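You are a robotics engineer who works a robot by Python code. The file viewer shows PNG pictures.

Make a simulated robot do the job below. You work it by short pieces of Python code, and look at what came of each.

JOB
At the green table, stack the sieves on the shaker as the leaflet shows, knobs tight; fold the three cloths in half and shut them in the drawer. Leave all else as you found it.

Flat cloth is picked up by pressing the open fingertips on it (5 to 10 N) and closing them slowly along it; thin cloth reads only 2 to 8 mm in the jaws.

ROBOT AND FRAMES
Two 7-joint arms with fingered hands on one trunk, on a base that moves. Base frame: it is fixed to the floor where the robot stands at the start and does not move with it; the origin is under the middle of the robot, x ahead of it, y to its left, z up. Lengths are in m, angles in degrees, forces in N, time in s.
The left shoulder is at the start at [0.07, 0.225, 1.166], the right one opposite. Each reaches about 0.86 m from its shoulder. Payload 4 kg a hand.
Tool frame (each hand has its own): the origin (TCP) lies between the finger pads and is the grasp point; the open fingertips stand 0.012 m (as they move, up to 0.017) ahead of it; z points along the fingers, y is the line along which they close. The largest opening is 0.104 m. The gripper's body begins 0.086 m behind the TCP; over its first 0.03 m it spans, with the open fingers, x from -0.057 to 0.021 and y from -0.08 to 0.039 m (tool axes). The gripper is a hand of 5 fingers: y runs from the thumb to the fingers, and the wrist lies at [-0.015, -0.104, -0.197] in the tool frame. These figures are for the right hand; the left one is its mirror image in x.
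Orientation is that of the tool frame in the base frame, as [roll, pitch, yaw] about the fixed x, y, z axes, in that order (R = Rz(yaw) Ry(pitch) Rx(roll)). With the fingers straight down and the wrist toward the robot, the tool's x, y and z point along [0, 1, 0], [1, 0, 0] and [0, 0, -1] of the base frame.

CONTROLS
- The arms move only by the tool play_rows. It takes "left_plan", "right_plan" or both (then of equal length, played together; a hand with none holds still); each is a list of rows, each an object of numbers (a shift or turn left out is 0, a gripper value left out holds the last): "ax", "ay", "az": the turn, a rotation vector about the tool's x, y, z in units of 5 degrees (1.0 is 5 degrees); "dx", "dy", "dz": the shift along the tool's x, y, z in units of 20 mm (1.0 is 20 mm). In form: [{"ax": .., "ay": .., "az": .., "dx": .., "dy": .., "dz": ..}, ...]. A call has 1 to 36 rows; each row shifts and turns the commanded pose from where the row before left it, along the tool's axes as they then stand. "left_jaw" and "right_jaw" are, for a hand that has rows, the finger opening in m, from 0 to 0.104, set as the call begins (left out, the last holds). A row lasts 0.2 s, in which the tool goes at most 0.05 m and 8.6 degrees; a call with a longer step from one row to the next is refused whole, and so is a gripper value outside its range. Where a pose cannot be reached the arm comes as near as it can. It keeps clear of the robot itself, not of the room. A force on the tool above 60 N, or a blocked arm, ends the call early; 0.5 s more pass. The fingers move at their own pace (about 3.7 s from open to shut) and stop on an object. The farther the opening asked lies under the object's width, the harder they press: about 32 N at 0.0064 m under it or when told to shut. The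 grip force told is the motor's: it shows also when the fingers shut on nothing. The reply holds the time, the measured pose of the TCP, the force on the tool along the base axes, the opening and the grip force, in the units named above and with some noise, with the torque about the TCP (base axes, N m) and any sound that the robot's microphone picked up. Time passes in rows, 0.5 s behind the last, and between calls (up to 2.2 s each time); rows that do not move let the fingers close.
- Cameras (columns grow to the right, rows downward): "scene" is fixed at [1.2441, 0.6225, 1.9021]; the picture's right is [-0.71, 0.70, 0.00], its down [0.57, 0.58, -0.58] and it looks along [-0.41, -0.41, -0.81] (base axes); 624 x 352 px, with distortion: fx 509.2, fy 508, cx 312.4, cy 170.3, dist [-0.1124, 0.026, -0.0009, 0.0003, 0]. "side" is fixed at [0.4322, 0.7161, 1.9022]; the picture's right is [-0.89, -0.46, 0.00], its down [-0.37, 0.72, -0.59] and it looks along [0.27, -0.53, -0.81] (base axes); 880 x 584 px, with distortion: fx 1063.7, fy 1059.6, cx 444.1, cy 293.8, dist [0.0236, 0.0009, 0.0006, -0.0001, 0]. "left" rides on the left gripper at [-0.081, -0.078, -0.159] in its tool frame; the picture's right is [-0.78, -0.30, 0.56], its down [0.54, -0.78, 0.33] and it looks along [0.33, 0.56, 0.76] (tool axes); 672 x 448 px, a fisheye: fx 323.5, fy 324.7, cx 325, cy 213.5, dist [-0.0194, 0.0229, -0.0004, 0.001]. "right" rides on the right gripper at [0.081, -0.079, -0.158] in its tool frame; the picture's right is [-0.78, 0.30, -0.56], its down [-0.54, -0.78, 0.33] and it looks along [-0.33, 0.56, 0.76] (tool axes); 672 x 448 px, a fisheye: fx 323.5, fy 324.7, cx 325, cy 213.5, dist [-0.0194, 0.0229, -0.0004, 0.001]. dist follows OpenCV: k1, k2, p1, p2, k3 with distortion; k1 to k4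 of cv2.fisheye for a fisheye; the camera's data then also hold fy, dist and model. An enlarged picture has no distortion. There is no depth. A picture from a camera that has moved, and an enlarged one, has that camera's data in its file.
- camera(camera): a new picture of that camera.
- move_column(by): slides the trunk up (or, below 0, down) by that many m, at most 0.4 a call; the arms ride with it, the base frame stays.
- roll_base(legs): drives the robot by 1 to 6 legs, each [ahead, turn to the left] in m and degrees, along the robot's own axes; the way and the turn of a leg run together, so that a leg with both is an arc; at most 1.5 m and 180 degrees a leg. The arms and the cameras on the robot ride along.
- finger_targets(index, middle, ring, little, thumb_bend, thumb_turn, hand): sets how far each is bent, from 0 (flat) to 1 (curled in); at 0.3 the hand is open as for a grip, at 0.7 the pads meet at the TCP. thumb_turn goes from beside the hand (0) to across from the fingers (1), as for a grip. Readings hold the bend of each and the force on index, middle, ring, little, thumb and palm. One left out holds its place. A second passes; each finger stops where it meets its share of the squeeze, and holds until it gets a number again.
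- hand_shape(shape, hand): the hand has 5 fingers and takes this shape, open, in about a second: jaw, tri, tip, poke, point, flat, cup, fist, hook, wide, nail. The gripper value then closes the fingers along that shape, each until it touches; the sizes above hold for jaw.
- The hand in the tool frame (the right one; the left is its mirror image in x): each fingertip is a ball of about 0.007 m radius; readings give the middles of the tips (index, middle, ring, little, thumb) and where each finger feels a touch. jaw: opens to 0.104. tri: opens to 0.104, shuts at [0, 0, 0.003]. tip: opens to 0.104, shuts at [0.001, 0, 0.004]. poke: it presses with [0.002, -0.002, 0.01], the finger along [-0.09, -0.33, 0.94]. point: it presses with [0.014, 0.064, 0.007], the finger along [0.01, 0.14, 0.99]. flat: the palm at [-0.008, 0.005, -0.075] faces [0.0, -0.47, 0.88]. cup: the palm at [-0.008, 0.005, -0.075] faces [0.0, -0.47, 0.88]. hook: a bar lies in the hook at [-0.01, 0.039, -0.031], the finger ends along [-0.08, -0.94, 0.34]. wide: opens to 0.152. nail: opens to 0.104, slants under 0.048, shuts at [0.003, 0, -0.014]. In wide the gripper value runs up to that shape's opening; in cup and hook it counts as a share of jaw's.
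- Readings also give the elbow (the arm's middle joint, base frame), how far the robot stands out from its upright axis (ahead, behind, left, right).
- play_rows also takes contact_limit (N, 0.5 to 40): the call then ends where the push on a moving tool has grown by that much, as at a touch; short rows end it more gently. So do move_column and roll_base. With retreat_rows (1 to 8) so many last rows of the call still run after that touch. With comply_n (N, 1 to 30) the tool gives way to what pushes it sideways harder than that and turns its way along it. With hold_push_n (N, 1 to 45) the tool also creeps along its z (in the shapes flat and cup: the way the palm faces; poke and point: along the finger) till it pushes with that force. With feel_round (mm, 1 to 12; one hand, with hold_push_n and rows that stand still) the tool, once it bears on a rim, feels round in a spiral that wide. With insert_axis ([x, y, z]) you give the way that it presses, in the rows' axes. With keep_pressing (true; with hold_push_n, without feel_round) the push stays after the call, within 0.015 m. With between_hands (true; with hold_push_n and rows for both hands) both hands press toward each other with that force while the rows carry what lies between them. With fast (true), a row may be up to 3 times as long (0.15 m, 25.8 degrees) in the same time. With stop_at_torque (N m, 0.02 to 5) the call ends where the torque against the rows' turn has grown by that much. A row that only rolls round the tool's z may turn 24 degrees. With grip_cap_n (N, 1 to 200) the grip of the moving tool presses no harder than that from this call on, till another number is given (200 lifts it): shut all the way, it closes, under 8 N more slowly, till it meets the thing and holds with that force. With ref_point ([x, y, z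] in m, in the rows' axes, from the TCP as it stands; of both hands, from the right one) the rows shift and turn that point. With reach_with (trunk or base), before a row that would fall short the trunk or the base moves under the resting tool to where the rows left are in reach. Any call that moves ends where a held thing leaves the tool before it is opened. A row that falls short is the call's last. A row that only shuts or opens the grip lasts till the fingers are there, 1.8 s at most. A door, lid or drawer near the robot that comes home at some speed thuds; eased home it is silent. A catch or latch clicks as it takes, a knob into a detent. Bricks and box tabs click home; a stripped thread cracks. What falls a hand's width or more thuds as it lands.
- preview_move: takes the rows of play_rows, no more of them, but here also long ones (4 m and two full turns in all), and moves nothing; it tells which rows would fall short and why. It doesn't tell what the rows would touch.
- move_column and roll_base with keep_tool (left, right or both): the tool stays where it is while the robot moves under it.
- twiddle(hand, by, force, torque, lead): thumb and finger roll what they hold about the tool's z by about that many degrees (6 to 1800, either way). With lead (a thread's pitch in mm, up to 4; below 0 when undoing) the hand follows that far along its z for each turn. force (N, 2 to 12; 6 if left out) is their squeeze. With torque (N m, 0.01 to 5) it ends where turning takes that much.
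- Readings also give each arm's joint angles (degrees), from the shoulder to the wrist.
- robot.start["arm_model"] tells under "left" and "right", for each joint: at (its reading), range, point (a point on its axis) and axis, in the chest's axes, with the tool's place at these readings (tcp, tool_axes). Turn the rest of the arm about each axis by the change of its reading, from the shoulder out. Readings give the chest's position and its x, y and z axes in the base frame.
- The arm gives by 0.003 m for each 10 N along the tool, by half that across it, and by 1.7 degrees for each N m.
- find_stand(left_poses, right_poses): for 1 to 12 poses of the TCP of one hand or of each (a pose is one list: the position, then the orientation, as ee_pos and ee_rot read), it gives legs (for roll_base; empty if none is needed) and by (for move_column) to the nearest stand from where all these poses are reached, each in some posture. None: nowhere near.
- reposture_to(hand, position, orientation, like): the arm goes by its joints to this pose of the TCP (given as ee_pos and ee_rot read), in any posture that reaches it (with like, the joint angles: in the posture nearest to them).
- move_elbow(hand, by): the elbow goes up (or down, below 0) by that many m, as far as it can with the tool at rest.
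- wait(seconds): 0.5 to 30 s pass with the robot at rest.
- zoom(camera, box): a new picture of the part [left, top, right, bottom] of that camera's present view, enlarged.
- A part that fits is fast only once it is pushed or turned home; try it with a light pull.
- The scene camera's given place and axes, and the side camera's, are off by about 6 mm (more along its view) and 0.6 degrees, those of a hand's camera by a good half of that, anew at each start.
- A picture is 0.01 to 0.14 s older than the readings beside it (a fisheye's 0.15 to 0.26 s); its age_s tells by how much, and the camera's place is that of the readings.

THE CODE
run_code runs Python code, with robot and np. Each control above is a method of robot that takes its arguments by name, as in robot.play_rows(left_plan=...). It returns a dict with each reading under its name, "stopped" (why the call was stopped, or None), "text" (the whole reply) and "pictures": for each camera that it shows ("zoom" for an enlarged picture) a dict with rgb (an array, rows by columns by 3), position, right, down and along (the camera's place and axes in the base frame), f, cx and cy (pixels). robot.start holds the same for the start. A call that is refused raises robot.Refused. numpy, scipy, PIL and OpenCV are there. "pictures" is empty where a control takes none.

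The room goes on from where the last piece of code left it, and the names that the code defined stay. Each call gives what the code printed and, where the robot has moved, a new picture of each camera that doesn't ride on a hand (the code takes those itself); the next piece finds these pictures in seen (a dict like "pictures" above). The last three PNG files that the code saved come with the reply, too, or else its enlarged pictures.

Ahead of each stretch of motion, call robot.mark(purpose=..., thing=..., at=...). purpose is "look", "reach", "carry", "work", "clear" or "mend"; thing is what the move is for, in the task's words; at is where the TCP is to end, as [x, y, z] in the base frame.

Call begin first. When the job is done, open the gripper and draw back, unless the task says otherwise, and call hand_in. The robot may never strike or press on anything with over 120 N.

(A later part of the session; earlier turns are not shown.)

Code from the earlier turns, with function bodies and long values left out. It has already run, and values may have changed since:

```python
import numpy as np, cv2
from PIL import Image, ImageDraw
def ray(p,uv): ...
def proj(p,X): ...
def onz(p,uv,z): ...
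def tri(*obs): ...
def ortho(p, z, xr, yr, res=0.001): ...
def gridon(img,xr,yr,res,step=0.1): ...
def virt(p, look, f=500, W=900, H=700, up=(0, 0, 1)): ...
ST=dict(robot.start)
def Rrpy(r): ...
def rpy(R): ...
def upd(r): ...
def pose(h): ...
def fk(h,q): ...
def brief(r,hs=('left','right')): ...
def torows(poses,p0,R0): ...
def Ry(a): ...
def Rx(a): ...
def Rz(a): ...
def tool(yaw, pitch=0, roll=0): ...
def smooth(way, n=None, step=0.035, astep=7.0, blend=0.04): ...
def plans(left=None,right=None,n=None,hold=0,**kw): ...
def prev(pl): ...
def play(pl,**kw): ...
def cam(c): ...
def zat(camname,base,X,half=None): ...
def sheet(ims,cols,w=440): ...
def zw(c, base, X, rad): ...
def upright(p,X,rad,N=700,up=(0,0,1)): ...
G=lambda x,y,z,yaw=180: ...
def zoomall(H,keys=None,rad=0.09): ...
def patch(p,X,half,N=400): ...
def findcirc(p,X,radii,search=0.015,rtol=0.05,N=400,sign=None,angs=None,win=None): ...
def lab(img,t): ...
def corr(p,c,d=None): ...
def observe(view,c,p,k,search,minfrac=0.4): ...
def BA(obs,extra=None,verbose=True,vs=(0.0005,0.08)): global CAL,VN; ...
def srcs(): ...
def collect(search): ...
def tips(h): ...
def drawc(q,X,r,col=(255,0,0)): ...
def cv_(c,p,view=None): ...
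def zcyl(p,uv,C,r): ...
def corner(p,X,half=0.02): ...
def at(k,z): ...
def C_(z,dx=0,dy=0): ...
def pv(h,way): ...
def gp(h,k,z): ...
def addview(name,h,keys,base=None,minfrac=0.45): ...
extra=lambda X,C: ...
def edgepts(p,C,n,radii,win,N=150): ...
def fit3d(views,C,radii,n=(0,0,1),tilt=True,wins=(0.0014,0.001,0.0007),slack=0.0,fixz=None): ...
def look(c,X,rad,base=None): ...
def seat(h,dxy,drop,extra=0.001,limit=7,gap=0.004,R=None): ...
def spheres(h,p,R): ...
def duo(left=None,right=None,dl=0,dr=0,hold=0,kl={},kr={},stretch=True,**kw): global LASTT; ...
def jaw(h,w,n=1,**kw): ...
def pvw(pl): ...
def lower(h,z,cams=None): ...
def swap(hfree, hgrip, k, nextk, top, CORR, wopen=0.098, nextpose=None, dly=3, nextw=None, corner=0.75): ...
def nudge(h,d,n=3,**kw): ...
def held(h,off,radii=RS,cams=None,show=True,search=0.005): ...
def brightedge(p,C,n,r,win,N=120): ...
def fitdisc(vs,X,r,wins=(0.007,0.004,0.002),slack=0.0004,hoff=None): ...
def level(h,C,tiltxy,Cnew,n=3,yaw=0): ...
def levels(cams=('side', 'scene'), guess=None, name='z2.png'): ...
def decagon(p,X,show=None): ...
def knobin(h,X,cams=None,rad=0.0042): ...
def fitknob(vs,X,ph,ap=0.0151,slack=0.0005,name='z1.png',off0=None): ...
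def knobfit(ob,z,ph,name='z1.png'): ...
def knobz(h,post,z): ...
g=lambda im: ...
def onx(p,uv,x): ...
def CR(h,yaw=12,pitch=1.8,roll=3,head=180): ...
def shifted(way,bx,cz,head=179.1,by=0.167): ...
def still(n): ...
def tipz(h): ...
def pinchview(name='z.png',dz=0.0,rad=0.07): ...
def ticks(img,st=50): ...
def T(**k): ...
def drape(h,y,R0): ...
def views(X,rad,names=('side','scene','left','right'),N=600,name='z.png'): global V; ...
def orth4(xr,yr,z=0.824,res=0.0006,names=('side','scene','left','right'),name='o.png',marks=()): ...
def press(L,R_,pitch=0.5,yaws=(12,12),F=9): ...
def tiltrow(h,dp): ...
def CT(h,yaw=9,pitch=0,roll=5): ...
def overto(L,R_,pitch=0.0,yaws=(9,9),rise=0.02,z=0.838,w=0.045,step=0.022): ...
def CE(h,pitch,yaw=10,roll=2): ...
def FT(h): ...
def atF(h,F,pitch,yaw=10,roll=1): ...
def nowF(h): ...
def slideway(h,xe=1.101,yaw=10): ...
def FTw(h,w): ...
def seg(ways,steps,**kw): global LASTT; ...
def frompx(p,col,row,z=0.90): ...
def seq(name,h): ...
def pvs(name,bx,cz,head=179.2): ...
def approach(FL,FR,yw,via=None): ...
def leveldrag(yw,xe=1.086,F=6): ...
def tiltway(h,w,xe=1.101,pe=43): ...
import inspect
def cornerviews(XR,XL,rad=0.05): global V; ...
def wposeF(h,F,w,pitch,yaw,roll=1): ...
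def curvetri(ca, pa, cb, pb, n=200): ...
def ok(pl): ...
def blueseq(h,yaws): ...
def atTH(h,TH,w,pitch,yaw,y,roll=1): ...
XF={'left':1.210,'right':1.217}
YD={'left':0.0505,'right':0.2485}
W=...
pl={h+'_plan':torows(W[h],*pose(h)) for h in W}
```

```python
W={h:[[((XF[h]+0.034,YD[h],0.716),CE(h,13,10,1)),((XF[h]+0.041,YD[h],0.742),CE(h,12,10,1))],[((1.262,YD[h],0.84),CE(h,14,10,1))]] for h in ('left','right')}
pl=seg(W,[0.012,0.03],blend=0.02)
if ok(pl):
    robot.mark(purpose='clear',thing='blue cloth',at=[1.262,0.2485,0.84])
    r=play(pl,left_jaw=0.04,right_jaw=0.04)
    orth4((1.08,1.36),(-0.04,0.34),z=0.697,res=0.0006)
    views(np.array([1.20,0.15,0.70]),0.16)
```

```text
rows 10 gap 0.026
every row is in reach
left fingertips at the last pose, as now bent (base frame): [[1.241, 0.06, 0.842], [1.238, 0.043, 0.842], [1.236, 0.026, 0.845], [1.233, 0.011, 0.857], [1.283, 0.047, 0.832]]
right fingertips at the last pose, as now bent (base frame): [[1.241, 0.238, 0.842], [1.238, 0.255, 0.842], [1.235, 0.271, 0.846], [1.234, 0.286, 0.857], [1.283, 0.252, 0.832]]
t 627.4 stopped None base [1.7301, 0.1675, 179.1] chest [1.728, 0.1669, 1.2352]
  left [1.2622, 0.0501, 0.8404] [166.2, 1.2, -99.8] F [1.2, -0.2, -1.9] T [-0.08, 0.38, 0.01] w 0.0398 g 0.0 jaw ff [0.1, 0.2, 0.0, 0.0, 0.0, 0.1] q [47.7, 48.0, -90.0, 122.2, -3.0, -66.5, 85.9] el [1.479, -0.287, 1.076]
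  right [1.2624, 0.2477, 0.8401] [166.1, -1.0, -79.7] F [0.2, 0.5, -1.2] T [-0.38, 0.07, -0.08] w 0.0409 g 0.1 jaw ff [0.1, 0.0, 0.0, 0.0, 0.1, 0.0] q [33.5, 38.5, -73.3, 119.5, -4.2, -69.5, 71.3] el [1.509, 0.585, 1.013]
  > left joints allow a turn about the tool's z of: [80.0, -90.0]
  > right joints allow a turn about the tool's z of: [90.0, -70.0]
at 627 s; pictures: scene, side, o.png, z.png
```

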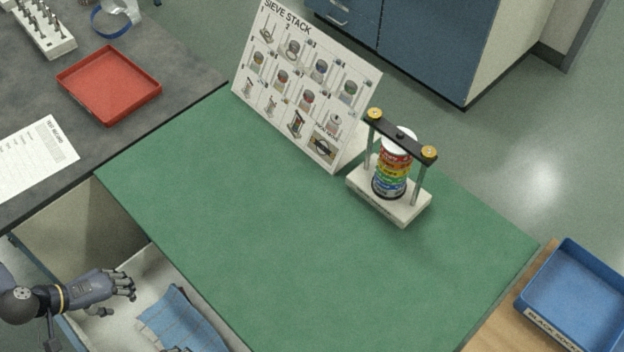

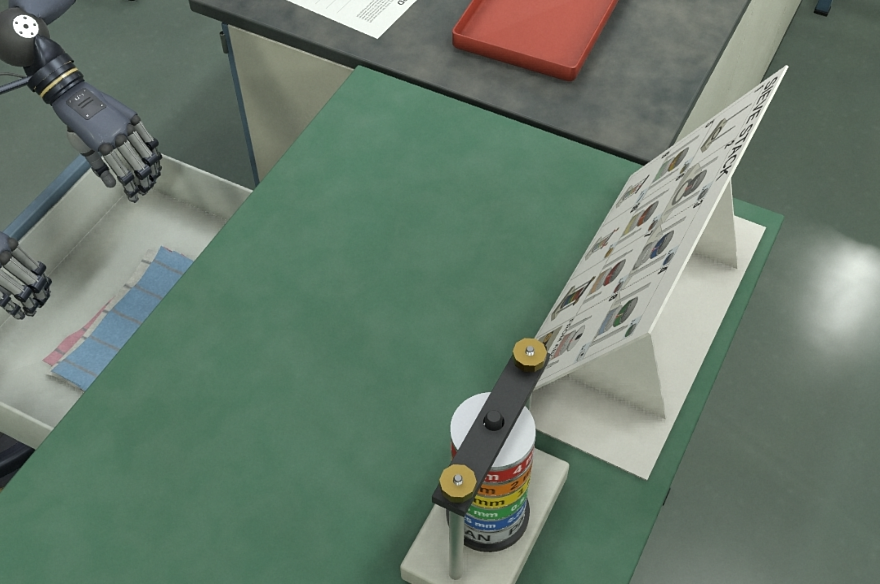

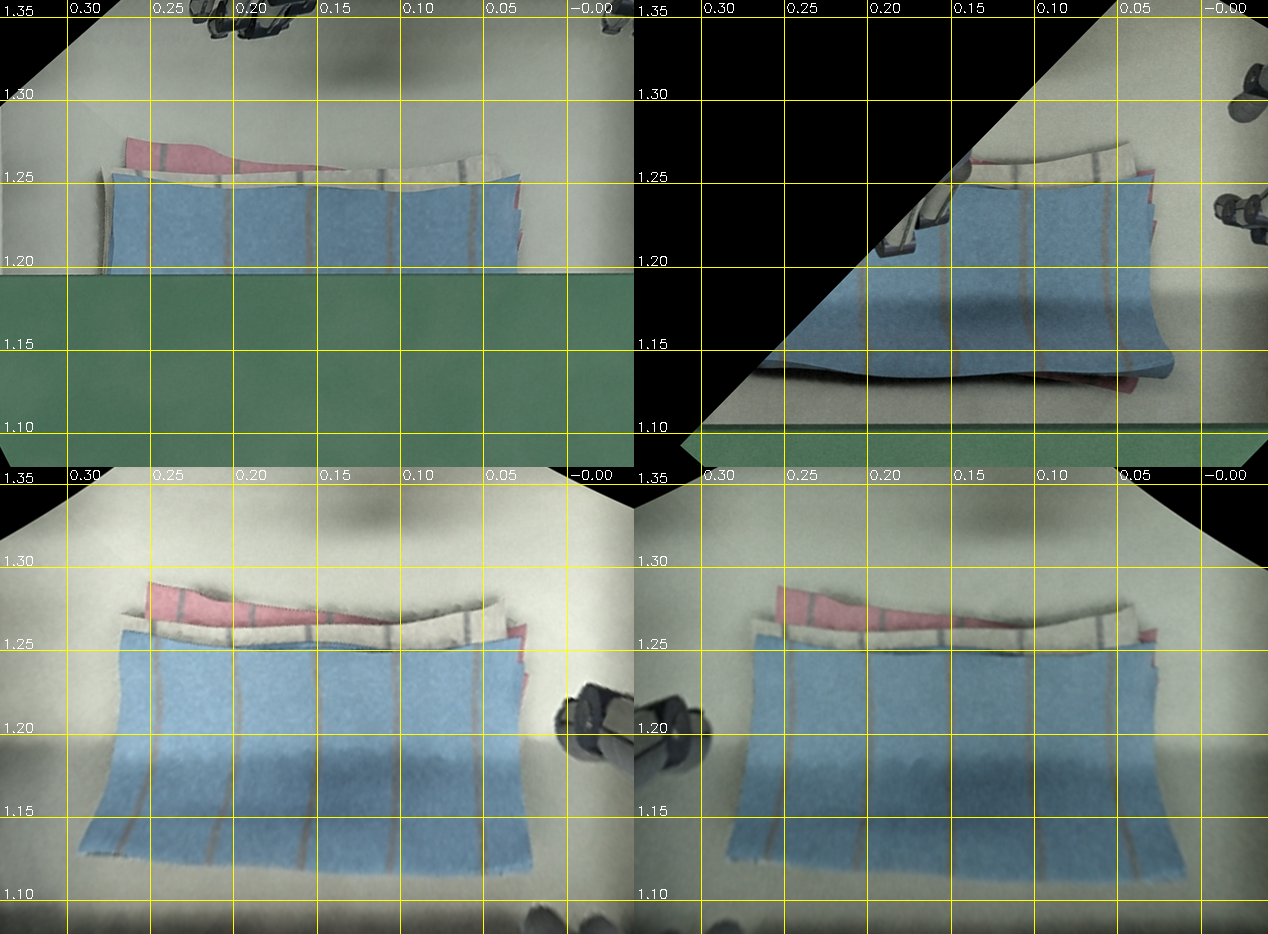

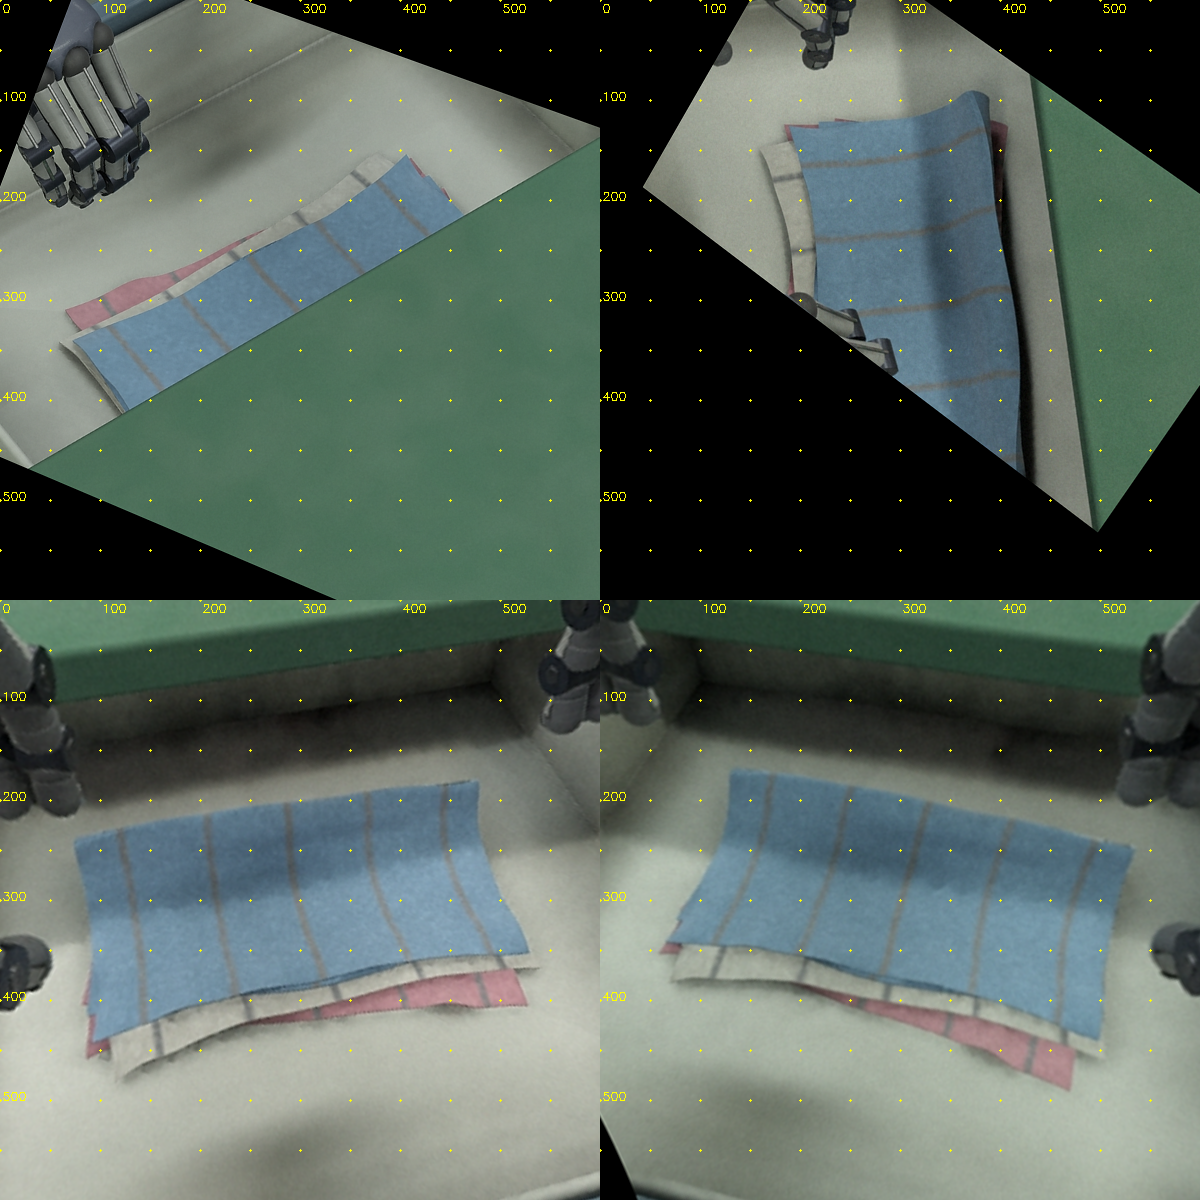

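```python
def pvone(h,way,**kw):
    t=robot.preview_move(**{h+'_plan':torows([(np.array(a,float),b) for a,b in way],*pose(h))})['text']
    return t.split('fingertips')[0][:330]
def both(WL,WR):
    n=max(len(WL),len(WR)); WL=WL+[WL[-1]]*(n-len(WL)); WR=WR+[WR[-1]]*(n-len(WR))
    t=robot.preview_move(left_plan=torows([(np.array(a,float),b) for a,b in WL],*pose('left')),right_plan=torows([(np.array(a,float),b) for a,b in WR],*pose('right')))['text']
    return t.split('fingertips')[0][:420]
WL=[((1.29,-0.05,0.87),CE('left',18,10,1)),((1.33,-0.13,0.90),CE('left',25,10,1))]
for pt,yw_ in ((74,1),(60,10),(55,20),(50,30),(45,20),(35,10)):
    R=tool(180+yw_,pt)
    WR=[((1.35,0.25,0.85),tool(180+max(yw_,10),25)),((1.44,0.22,0.82),tool(180+yw_,min(pt,40))),((1.465,0.17,0.73),R),((1.43,0.15,0.703),R),((1.27,0.15,0.703),R),((1.105,0.15,0.703),R)]
    print(pt,yw_,both(WL,WR),'\n')
print(ST['stands out'])
```

```text
74 1 right hand would fall short: row 5, 6 (row 5: the arm would meet the robot's body; short by 0.063 m and 0.0 degrees; the last pose is in reach with the trunk moved by -0.15 m; with reach_with the robot looks for a place from which the rows are in reach)
left  

60 10 right hand would fall short: row 6 (row 6: the arm would meet the robot's body; short by 0.027 m and 0.0 degrees; the last pose is in reach with the trunk moved by -0.1 m; with reach_with the robot looks for a place from which the rows are in reach)
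left  

55 20 every row is in reach
left  

50 30 every row is in reach
left  

45 20 every row is in reach
left  

35 10 every row is in reach
left  

[0.52, 0.27, 0.52, 0.49]
at 627 s; pictures: scene, side
```

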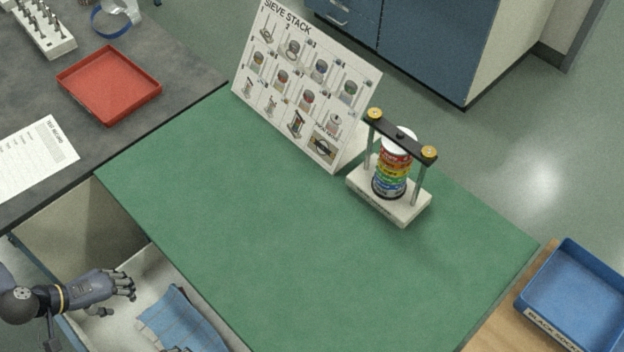

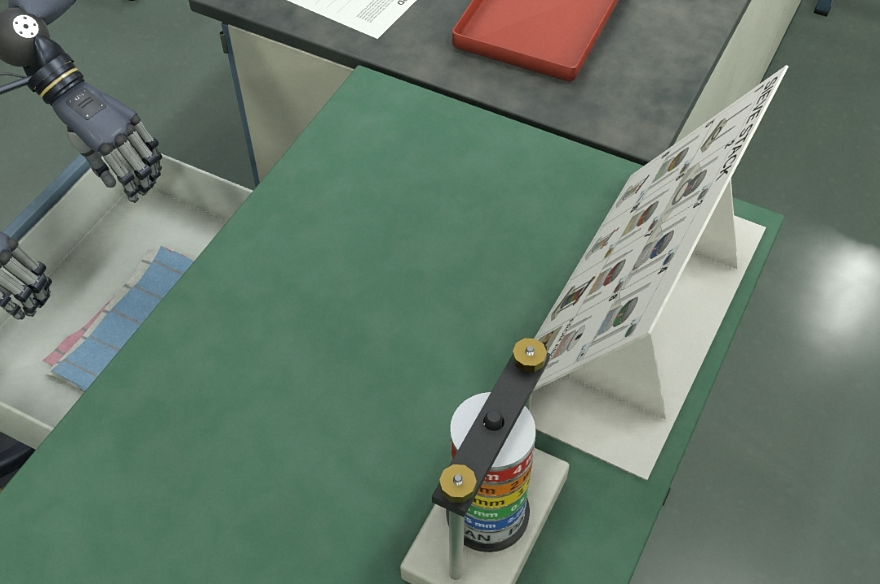

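```python
for pt,yw_ in ((52,12),(50,10),(48,8),(46,6)):
    R=tool(180+yw_,pt)
    WR=[((1.35,0.24,0.85),tool(190,25)),((1.45,0.19,0.82),tool(180+yw_,min(pt,40))),((1.465,0.14,0.735),R),((1.435,0.137,0.7045),R),((1.35,0.137,0.7045),R),((1.27,0.137,0.7045),R),((1.19,0.137,0.7045),R),((1.105,0.137,0.7045),R),((1.16,0.137,0.745),R)]
    print(pt,yw_,both(WL,WR),'\n')
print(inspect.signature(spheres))
for c in ('left','right'):
    p=corr(cam(c),c); print(c,p['position'].round(3) if hasattr(p['position'],'round') else p['position'], proj(p,np.array([1.435,0.148,0.7045])))
```

```text
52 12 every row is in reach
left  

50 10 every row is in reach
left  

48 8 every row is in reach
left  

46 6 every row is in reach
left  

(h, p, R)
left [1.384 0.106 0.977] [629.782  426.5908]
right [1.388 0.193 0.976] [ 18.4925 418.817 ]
at 627 s; pictures: scene, side
```

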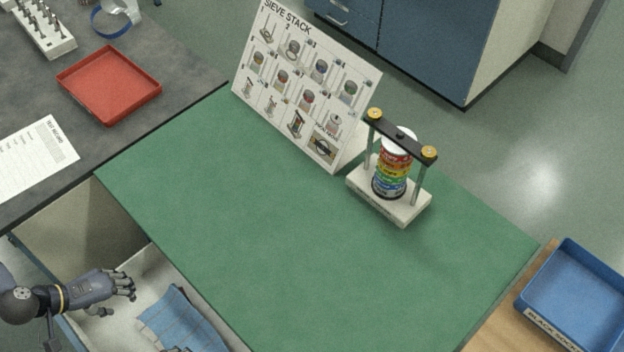

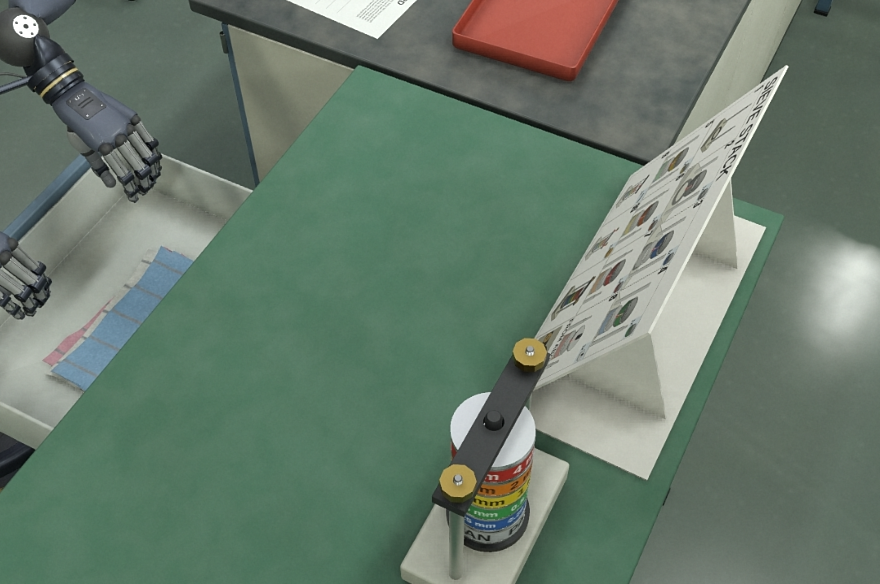

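```python
RH=tool(190,50)
W={'left':[[((1.28,-0.03,0.865),CE('left',18,10,1)),((1.32,-0.12,0.90),CE('left',25,10,1))]],
   'right':[[((1.35,0.235,0.855),tool(190,24)),((1.455,0.19,0.835),tool(190,38)),((1.472,0.148,0.76),RH),((1.461,0.142,0.727),RH)]]}
pl=seg(W,[0.028],blend=0.04)
if ok(pl):
    robot.mark(purpose='reach',thing='drawer',at=[1.461,0.142,0.727])
    r=play(pl,right_jaw=0.034)
    X=np.array([1.435,0.145,0.705])
    V={c:upright(corr(cam(c),c),X,0.11,700) for c in ('right','left')}
    ims=[]
    for c in V:
        im=g(V[c]['rgb']).copy()
        for y in (0.088,0.137,0.208):
            u=proj(V[c],np.array([1.435,y,0.7045])); cv2.drawMarker(im,(int(u[0]),int(u[1])),(255,0,0),0,14,1)
        ims.append(im)
    Image.fromarray(np.hstack(ims)).save('z.png'); print(tipz('right'))
```

```text
rows 13 gap 0.035
every row is in reach
left fingertips at the last pose, as now bent (base frame): [[1.295, -0.11, 0.908], [1.292, -0.126, 0.908], [1.29, -0.143, 0.911], [1.291, -0.159, 0.923], [1.343, -0.124, 0.886]]
right fingertips at the last pose, as now bent (base frame): [[1.441, 0.133, 0.745], [1.438, 0.15, 0.745], [1.438, 0.166, 0.748], [1.443, 0.183, 0.757], [1.476, 0.145, 0.703]]
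t 630.5 stopped None base [1.7301, 0.1675, 179.1] chest [1.7282, 0.1666, 1.2352]
  left [1.3199, -0.1199, 0.9] [154.9, 1.2, -100.0] F [-0.9, 0.1, 0.6] T [-0.2, -0.08, -0.14] w 0.0398 g 0.0 jaw ff [0.0, 0.0, 0.0, 0.0, 0.1, 0.0] q [37.3, 87.4, -88.4, 135.2, -33.9, -43.5, 108.8] el [1.63, -0.386, 1.208]
  right [1.4601, 0.142, 0.7269] [130.0, 0.4, -79.8] F [1.6, 1.1, 0.2] T [-0.26, -0.09, 0.42] w 0.0334 g 0.0 jaw ff [0.1, 0.1, 0.0, 0.0, 0.0, 0.0] q [4.4, 16.9, -98.7, 84.1, -86.6, -85.8, 112.7] el [1.64, 0.47, 0.915]
  > left joints allow a turn about the tool's z of: [280.0, -110.0]
  > right joints allow a turn about the tool's z of: [90.0, -190.0]
[[1.443  0.1329 0.7429]
 [1.4403 0.1494 0.7432]
 [1.4396 0.1669 0.7454]
 [1.4451 0.1827 0.7558]
 [1.4733 0.1448 0.7055]]
at 630 s; pictures: scene, side, z.png
```

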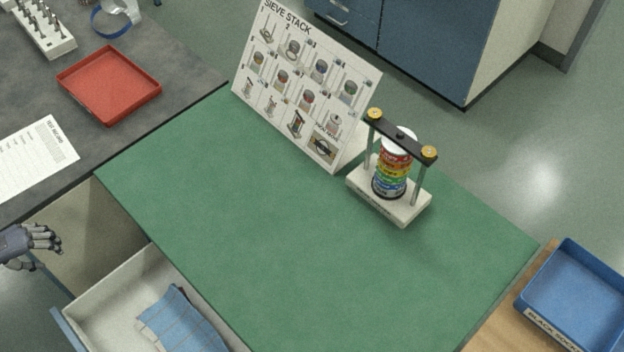

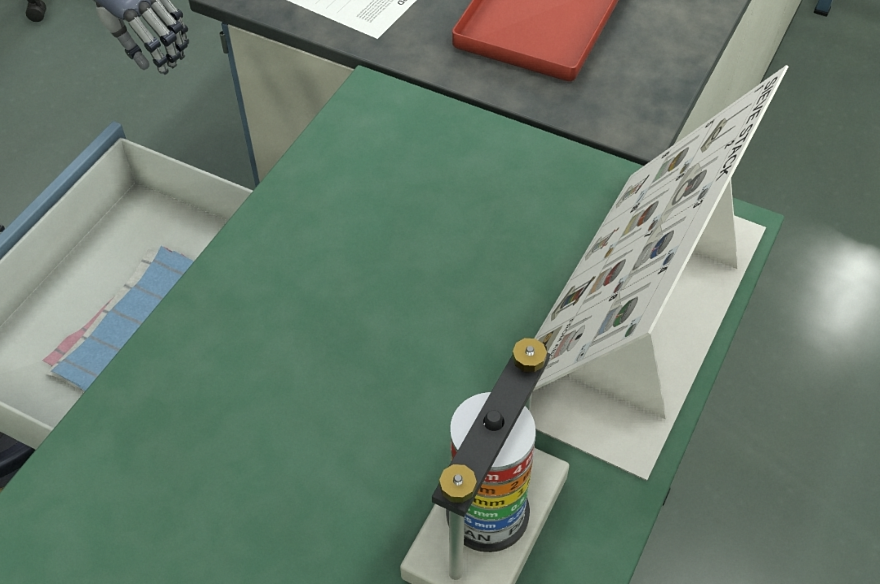

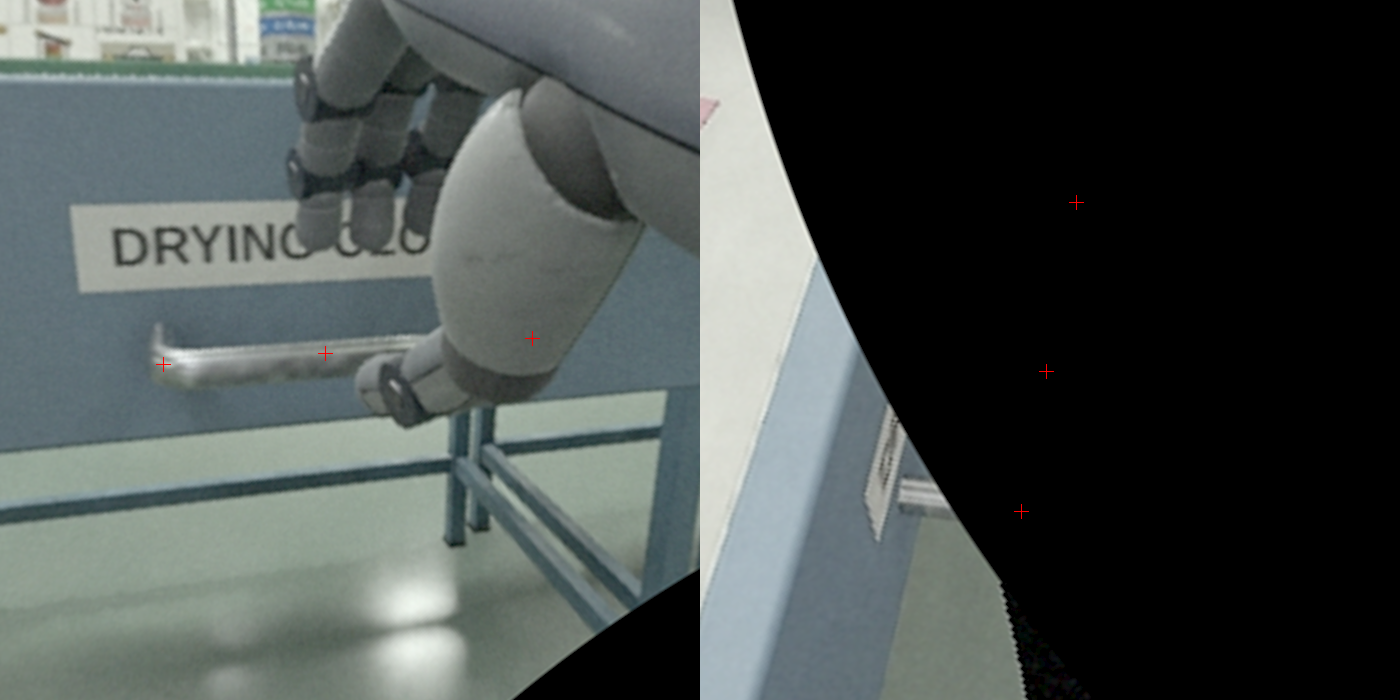

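```python
G0=np.array([1.4335,0.137,0.7025])
p,R=pose('right')
way=[(p+(G0-p)*s,RH) for s in (0.4,0.75,1.0)]
pl={'right_plan':torows(way,p,R)}
robot.mark(purpose='reach',thing='drawer',at=[float(v) for v in G0])
r=play(pl)
r=play({'right_plan':[dict(dx=0.0)]*2},right_jaw=0.0,grip_cap_n=30)
print(tipz('right'),ST['right_finger forces'])
X=np.array([1.435,0.145,0.705])
Image.fromarray(g(upright(corr(cam('right'),'right'),X,0.08,700)['rgb'])).save('z.png')
```

```text
t 631.4 stopped None base [1.7301, 0.1675, 179.1] chest [1.7281, 0.1666, 1.2352]
  right [1.4331, 0.1376, 0.702] [130.2, 0.0, -80.4] F [1.5, 1.3, -0.1] T [-0.11, 0.01, 0.33] w 0.0334 g 0.0 jaw ff [0.0, 0.0, 0.1, 0.0, 0.0, 0.1] q [6.0, 14.0, -96.9, 76.7, -85.1, -83.3, 117.6] el [1.63, 0.454, 0.912]
  > right joints allow a turn about the tool's z of: [90.0, -190.0]
t 633.3 stopped None base [1.7301, 0.1675, 179.1] chest [1.7265, 0.1662, 1.2351]
  right [1.43, 0.138, 0.698] [130.2, 0.4, -80.2] F [-5.8, 0.1, -3.0] T [0.08, 0.04, 0.5] w 0.0025 g 30.2 jaw ff [13.0, 4.9, 3.7, 4.4, 25.1, 0.1] q [6.2, 13.7, -96.8, 75.7, -85.1, -83.1, 118.0] el [1.629, 0.452, 0.911]
  > left_mean force: [-0.94, 0.09, 0.54]
  > right_mean force: [-0.33, 1.0, -0.33]
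  > right_touch: [[0.0047, 0.0046, -0.0011], [-0.0106, 0.0026, -0.0019], [-0.027, 0.0002, -0.004], [-0.0434, 0.0009, -0.0109], [0.0014, -0.0065, -0.0034]]
  > right joints allow a turn about the tool's z of: [90.0, -190.0]
[[1.4242 0.1332 0.7011]
 [1.4234 0.1478 0.6996]
 [1.4232 0.1648 0.7003]
 [1.4289 0.1813 0.7093]
 [1.4333 0.1378 0.691 ]] [13.0, 4.9, 3.7, 4.4, 25.1, 0.1]
at 633 s; pictures: scene, side, z.png
```

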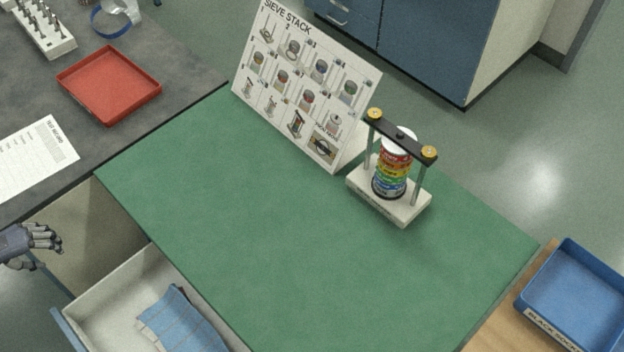

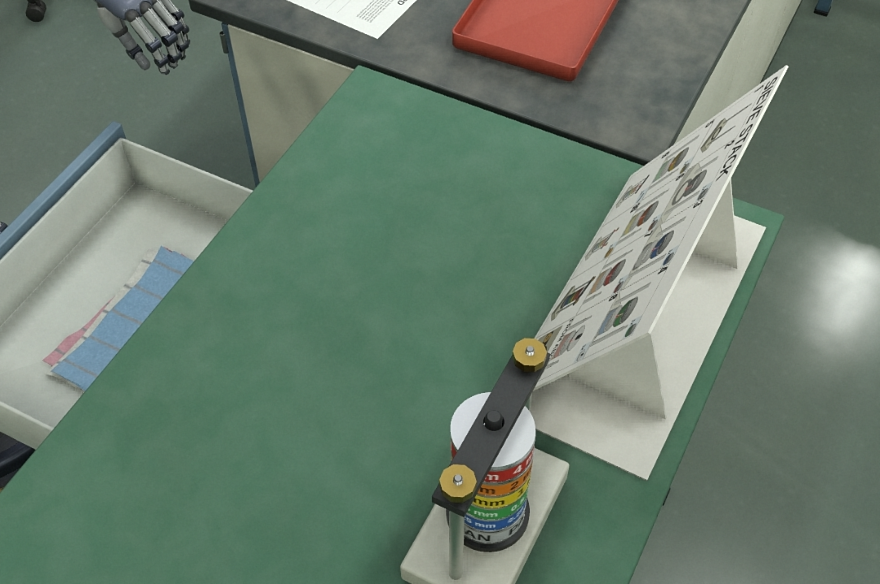

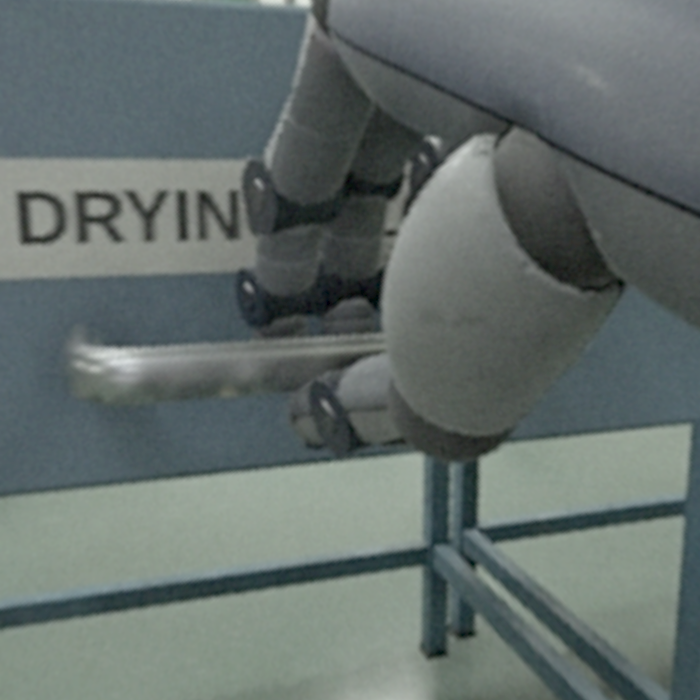

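```python
steps=[0.005,0.010,0.016]+[0.021]*11+[0.016,0.010,0.006]
xs=G0[0]-np.cumsum(steps); print(xs[-1])
way=[(np.array([x,0.137,0.7015]),RH) for x in xs]
pl={'right_plan':torows(way,G0,RH)}
if ok(pl):
    robot.mark(purpose='work',thing='drawer',at=[1.108,0.137,0.7015])
    r=play(pl)
    print(tipz('right'),ST['right_finger forces'])
    X=np.array([1.125,0.145,0.735])
    Image.fromarray(g(np.hstack([upright(corr(cam(c),c),X,0.2,700)['rgb'] for c in ('right','left')]))).save('z.png')
```

```text
1.1395
every row is in reach
right fingertips at the last pose, as now bent (base frame): [[1.134, 0.134, 0.705], [1.133, 0.149, 0.702], [1.134, 0.165, 0.704], [1.139, 0.182, 0.713], [1.144, 0.138, 0.694]]
t 635.1 stopped stopped in row 5 (right hand): the held thing left the tool; the commanded pose is now the measured one base [1.7299, 0.1675, 179.1] chest [1.7278, 0.1666, 1.2355]
  right [1.3791, 0.1381, 0.6907] [130.3, 0.3, -80.0] F [6.1, 0.0, -1.8] T [-0.36, 0.05, 0.24] w 0.0 g 30.7 jaw ff [0.0, 0.1, 0.0, 0.2, 1.0, 0.0] q [10.9, 12.7, -95.2, 72.2, -81.8, -78.5, 120.6] el [1.602, 0.447, 0.915]
  > right_touch: [-, -, -, -, [0.0002, -0.0067, -0.0191]]
  > right joints allow a turn about the tool's z of: [90.0, -200.0]
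  > stopped in row 5 (right hand): the held thing left the tool; the commanded pose is now the measured one
[[1.3758 0.1323 0.691 ]
 [1.3789 0.149  0.6881]
 [1.3782 0.1658 0.6902]
 [1.3802 0.1798 0.7011]
 [1.3818 0.1391 0.6868]] [0.0, 0.1, 0.0, 0.2, 1.0, 0.0]
at 635 s; pictures: scene, side, z.png
```

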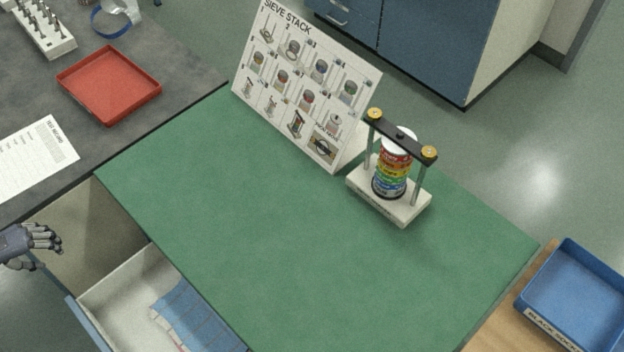

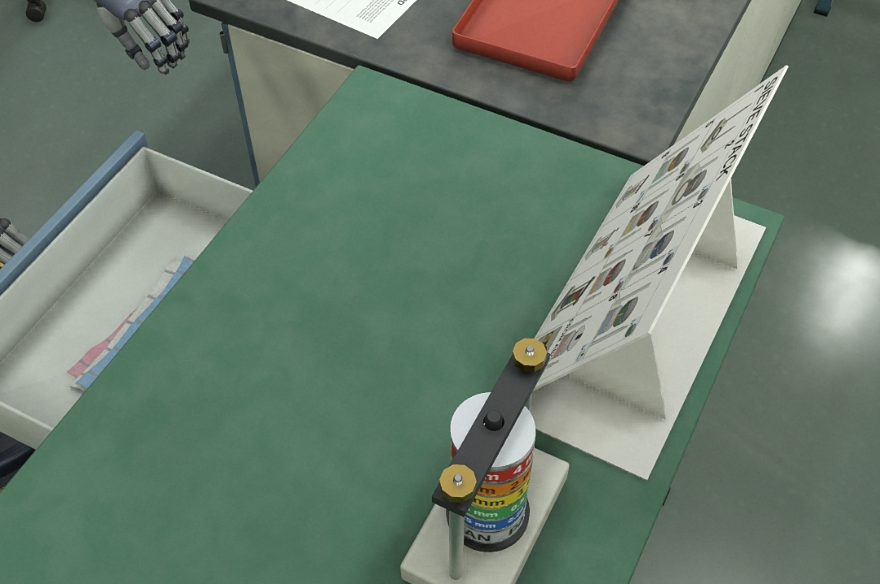

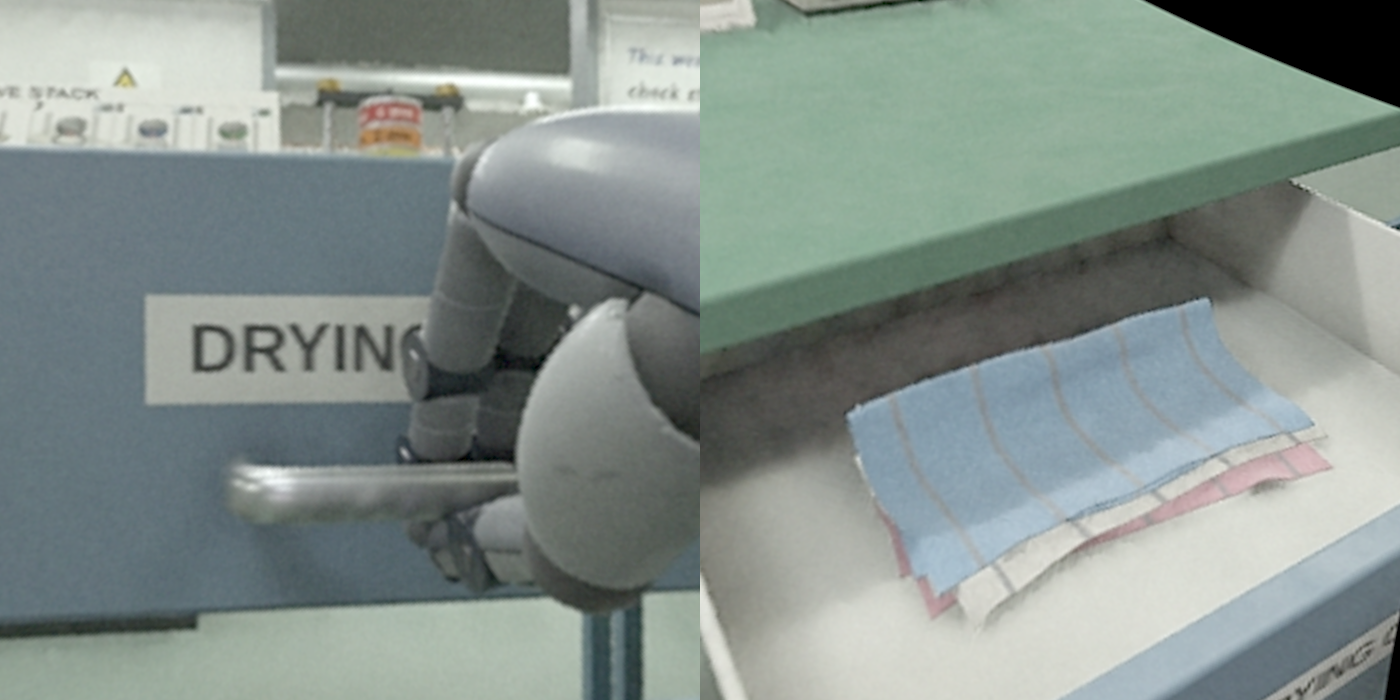

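```python
p0,R0=pose('right')
steps=[0.005,0.010,0.015]+[0.0192]*10+[0.015,0.010,0.006]
xs=p0[0]-np.cumsum(steps); print(xs[-1])
way=[(np.array([x,p0[1],p0[2]]),R0) for x in xs]
pl={'right_plan':torows(way,p0,R0)}
if ok(pl):
    robot.mark(purpose='work',thing='drawer',at=[1.092,0.138,0.691])
    r=play(pl)
    print(tipz('right'),ST['right_finger forces'])
    X=np.array([1.11,0.145,0.735])
    Image.fromarray(g(np.hstack([upright(corr(cam(c),c),X,0.2,700)['rgb'] for c in ('right','left')]))).save('z.png')
```

```text
1.1261
every row is in reach
right fingertips at the last pose, as now bent (base frame): [[1.122, 0.132, 0.695], [1.125, 0.149, 0.692], [1.124, 0.165, 0.694], [1.126, 0.18, 0.704], [1.127, 0.139, 0.691]]
t 638.7 stopped None base [1.7302, 0.1675, 179.1] chest [1.7282, 0.1667, 1.2352]
  right [1.1323, 0.1387, 0.6879] [130.1, 0.3, -80.0] F [15.5, 2.4, -7.7] T [-0.2, 0.47, 0.07] w 0.0 g 30.0 jaw ff [0.0, 4.3, 1.0, 0.1, 15.9, 0.1] q [31.8, -3.2, -88.9, 33.0, -78.0, -55.1, 142.2] el [1.487, 0.356, 0.956]
  > right_touch: [-, [-0.0115, 0.0162, -0.0023], [-0.0298, 0.0159, -0.0058], -, [0.0011, -0.0124, -0.0264]]
  > right joints allow a turn about the tool's z of: [10.0, -120.0]
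[[1.1305 0.1321 0.6874]
 [1.1346 0.1493 0.6841]
 [1.131  0.1653 0.6868]
 [1.1334 0.1804 0.6983]
 [1.1357 0.1377 0.6822]] [0.0, 4.3, 1.0, 0.1, 15.9, 0.1]
at 639 s; pictures: scene, side, z.png
```

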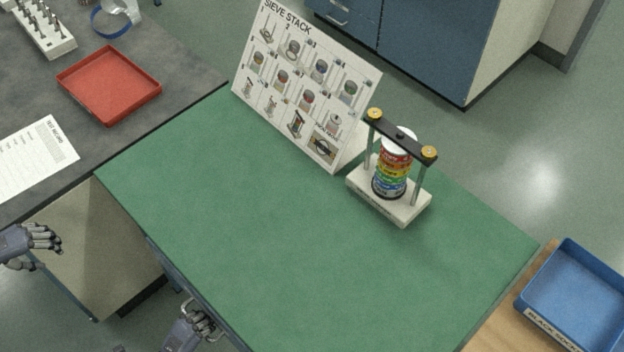

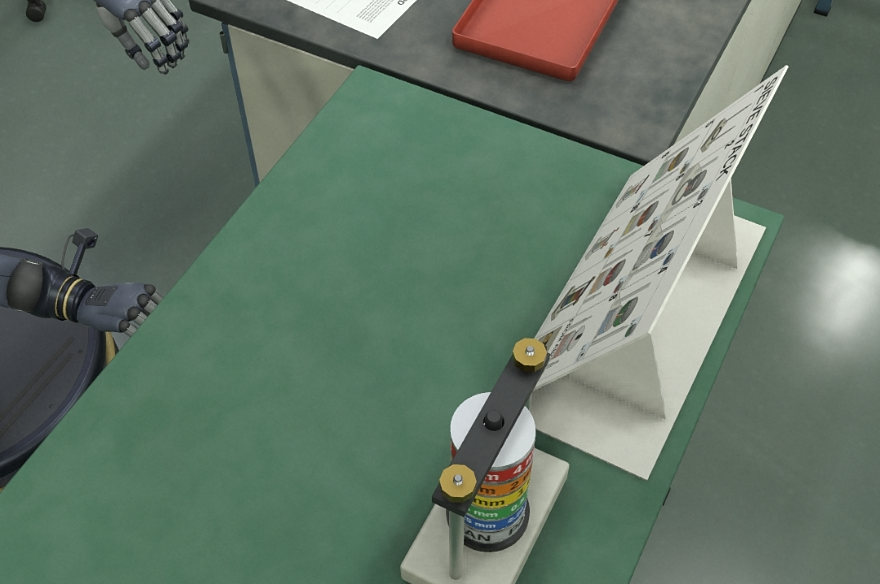

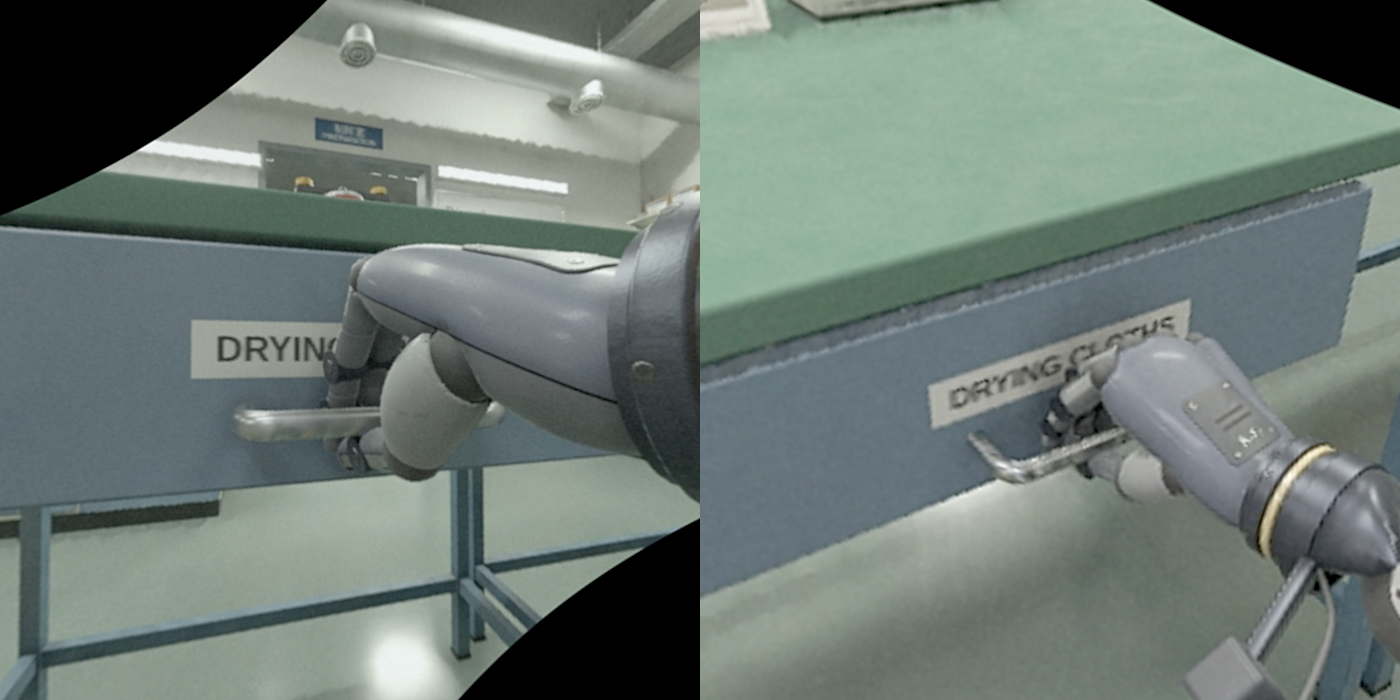

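```python
pc=way[-1][0]
xs=pc[0]-np.cumsum([0.005]*8+[0.003]*5); print(xs[-1])
way2=[(np.array([x,pc[1],pc[2]+0.0]),R0) for x in xs]
pl={'right_plan':torows(way2,pc,R0)}
if ok(pl):
    robot.mark(purpose='work',thing='drawer',at=[1.087,0.138,0.689])
    r=play(pl,contact_limit=12)
    print(r['text'][:300]); print(tipz('right'),ST['right_finger forces'])
    X=np.array([1.09,0.145,0.735])
    Image.fromarray(g(np.hstack([upright(corr(cam(c),c),X,0.26,700)['rgb'] for c in ('right','left')]))).save('z.png')
```

```text
1.0711000000000002
right hand would fall short: row 7, 8, 9, 10, 11, 12, 13 (row 7: the arm would meet the robot's body; short by 0.005 m and 0.0 degrees; the last pose is in reach with the trunk moved by -0.1 m; with reach_with the robot looks for a place from which the rows are in reach)
right fingertips at the last pose, as now bent (base frame): [[1.067, 0.132, 0.694], [1.072, 0.149, 0.691], [1.068, 0.164, 0.693
at 639 s; pictures: scene, side
```

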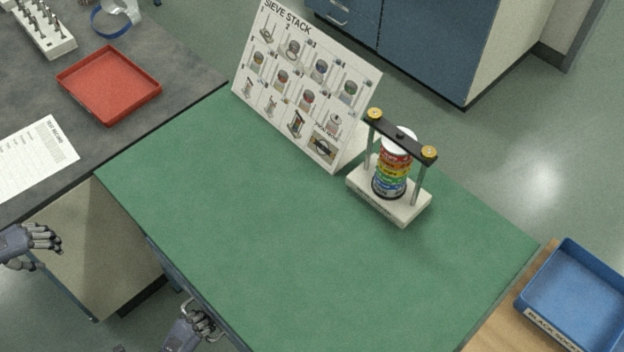

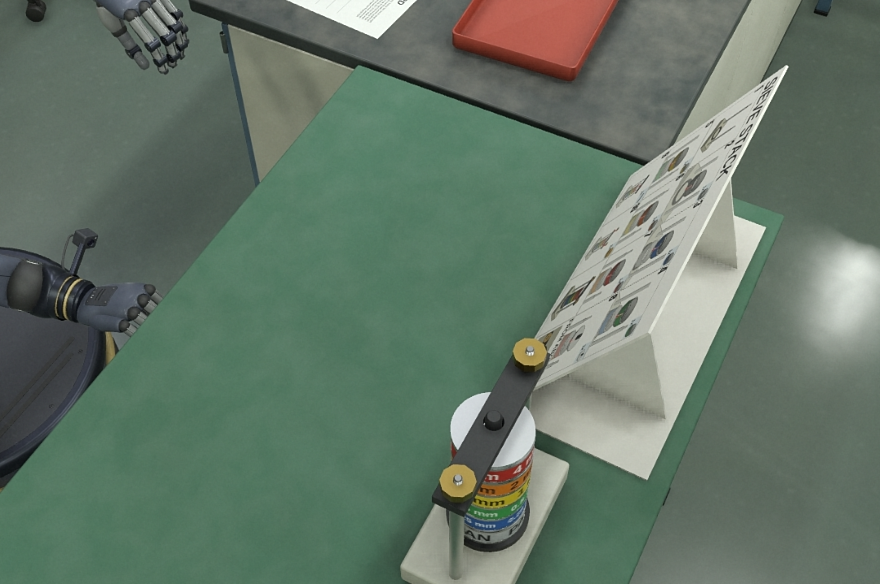

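```python
robot.mark(purpose='work',thing='drawer',at=[1.087,0.138,0.689])
r=robot.move_column(by=-0.1,keep_tool='right'); upd(r); brief(r)
p0,R0=pose('right')
xs=p0[0]-np.cumsum([0.005]*8+[0.003]*6); print(xs[-1])
way2=[(np.array([x,p0[1],p0[2]]),R0) for x in xs]
pl={'right_plan':torows(way2,p0,R0)}
ok(pl)
```

```text
t 641.0 stopped None base [1.7302, 0.1675, 179.1] chest [1.7282, 0.1669, 1.1355]
  left [1.3199, -0.1198, 0.8005] [154.9, 1.1, -100.0] F [0.0, 0.7, 0.4] T [-0.15, -0.09, 0.03] w 0.0398 g 0.1 jaw ff [0.0, 0.1, 0.0, 0.1, 0.1, 0.0] q [39.4, 87.4, -90.6, 135.2, -33.9, -43.5, 108.9] el [1.63, -0.386, 1.109]
  right [1.1311, 0.1385, 0.6876] [130.1, 0.3, -80.0] F [14.5, 3.2, -7.1] T [-0.24, 0.44, 0.07] w 0.0 g 29.6 jaw ff [0.0, 4.2, 1.0, 0.1, 14.8, 0.1] q [33.9, 11.2, -82.8, 69.2, -63.4, -56.0, 114.2] el [1.477, 0.439, 0.865]
  > right_touch: [-, [-0.0112, 0.0157, -0.0024], [-0.0301, 0.0161, -0.0058], -, [0.0007, -0.0117, -0.0267]]
1.0731
every row is in reach
right fingertips at the last pose, as now bent (base frame): [[1.064, 0.132, 0.694], [1.068, 0.149, 0.691], [1.065, 0.164, 0.693], [1.068, 0.18, 0.704], [1.069, 0.138, 0.689]]
at 641 s; pictures: scene, side
```

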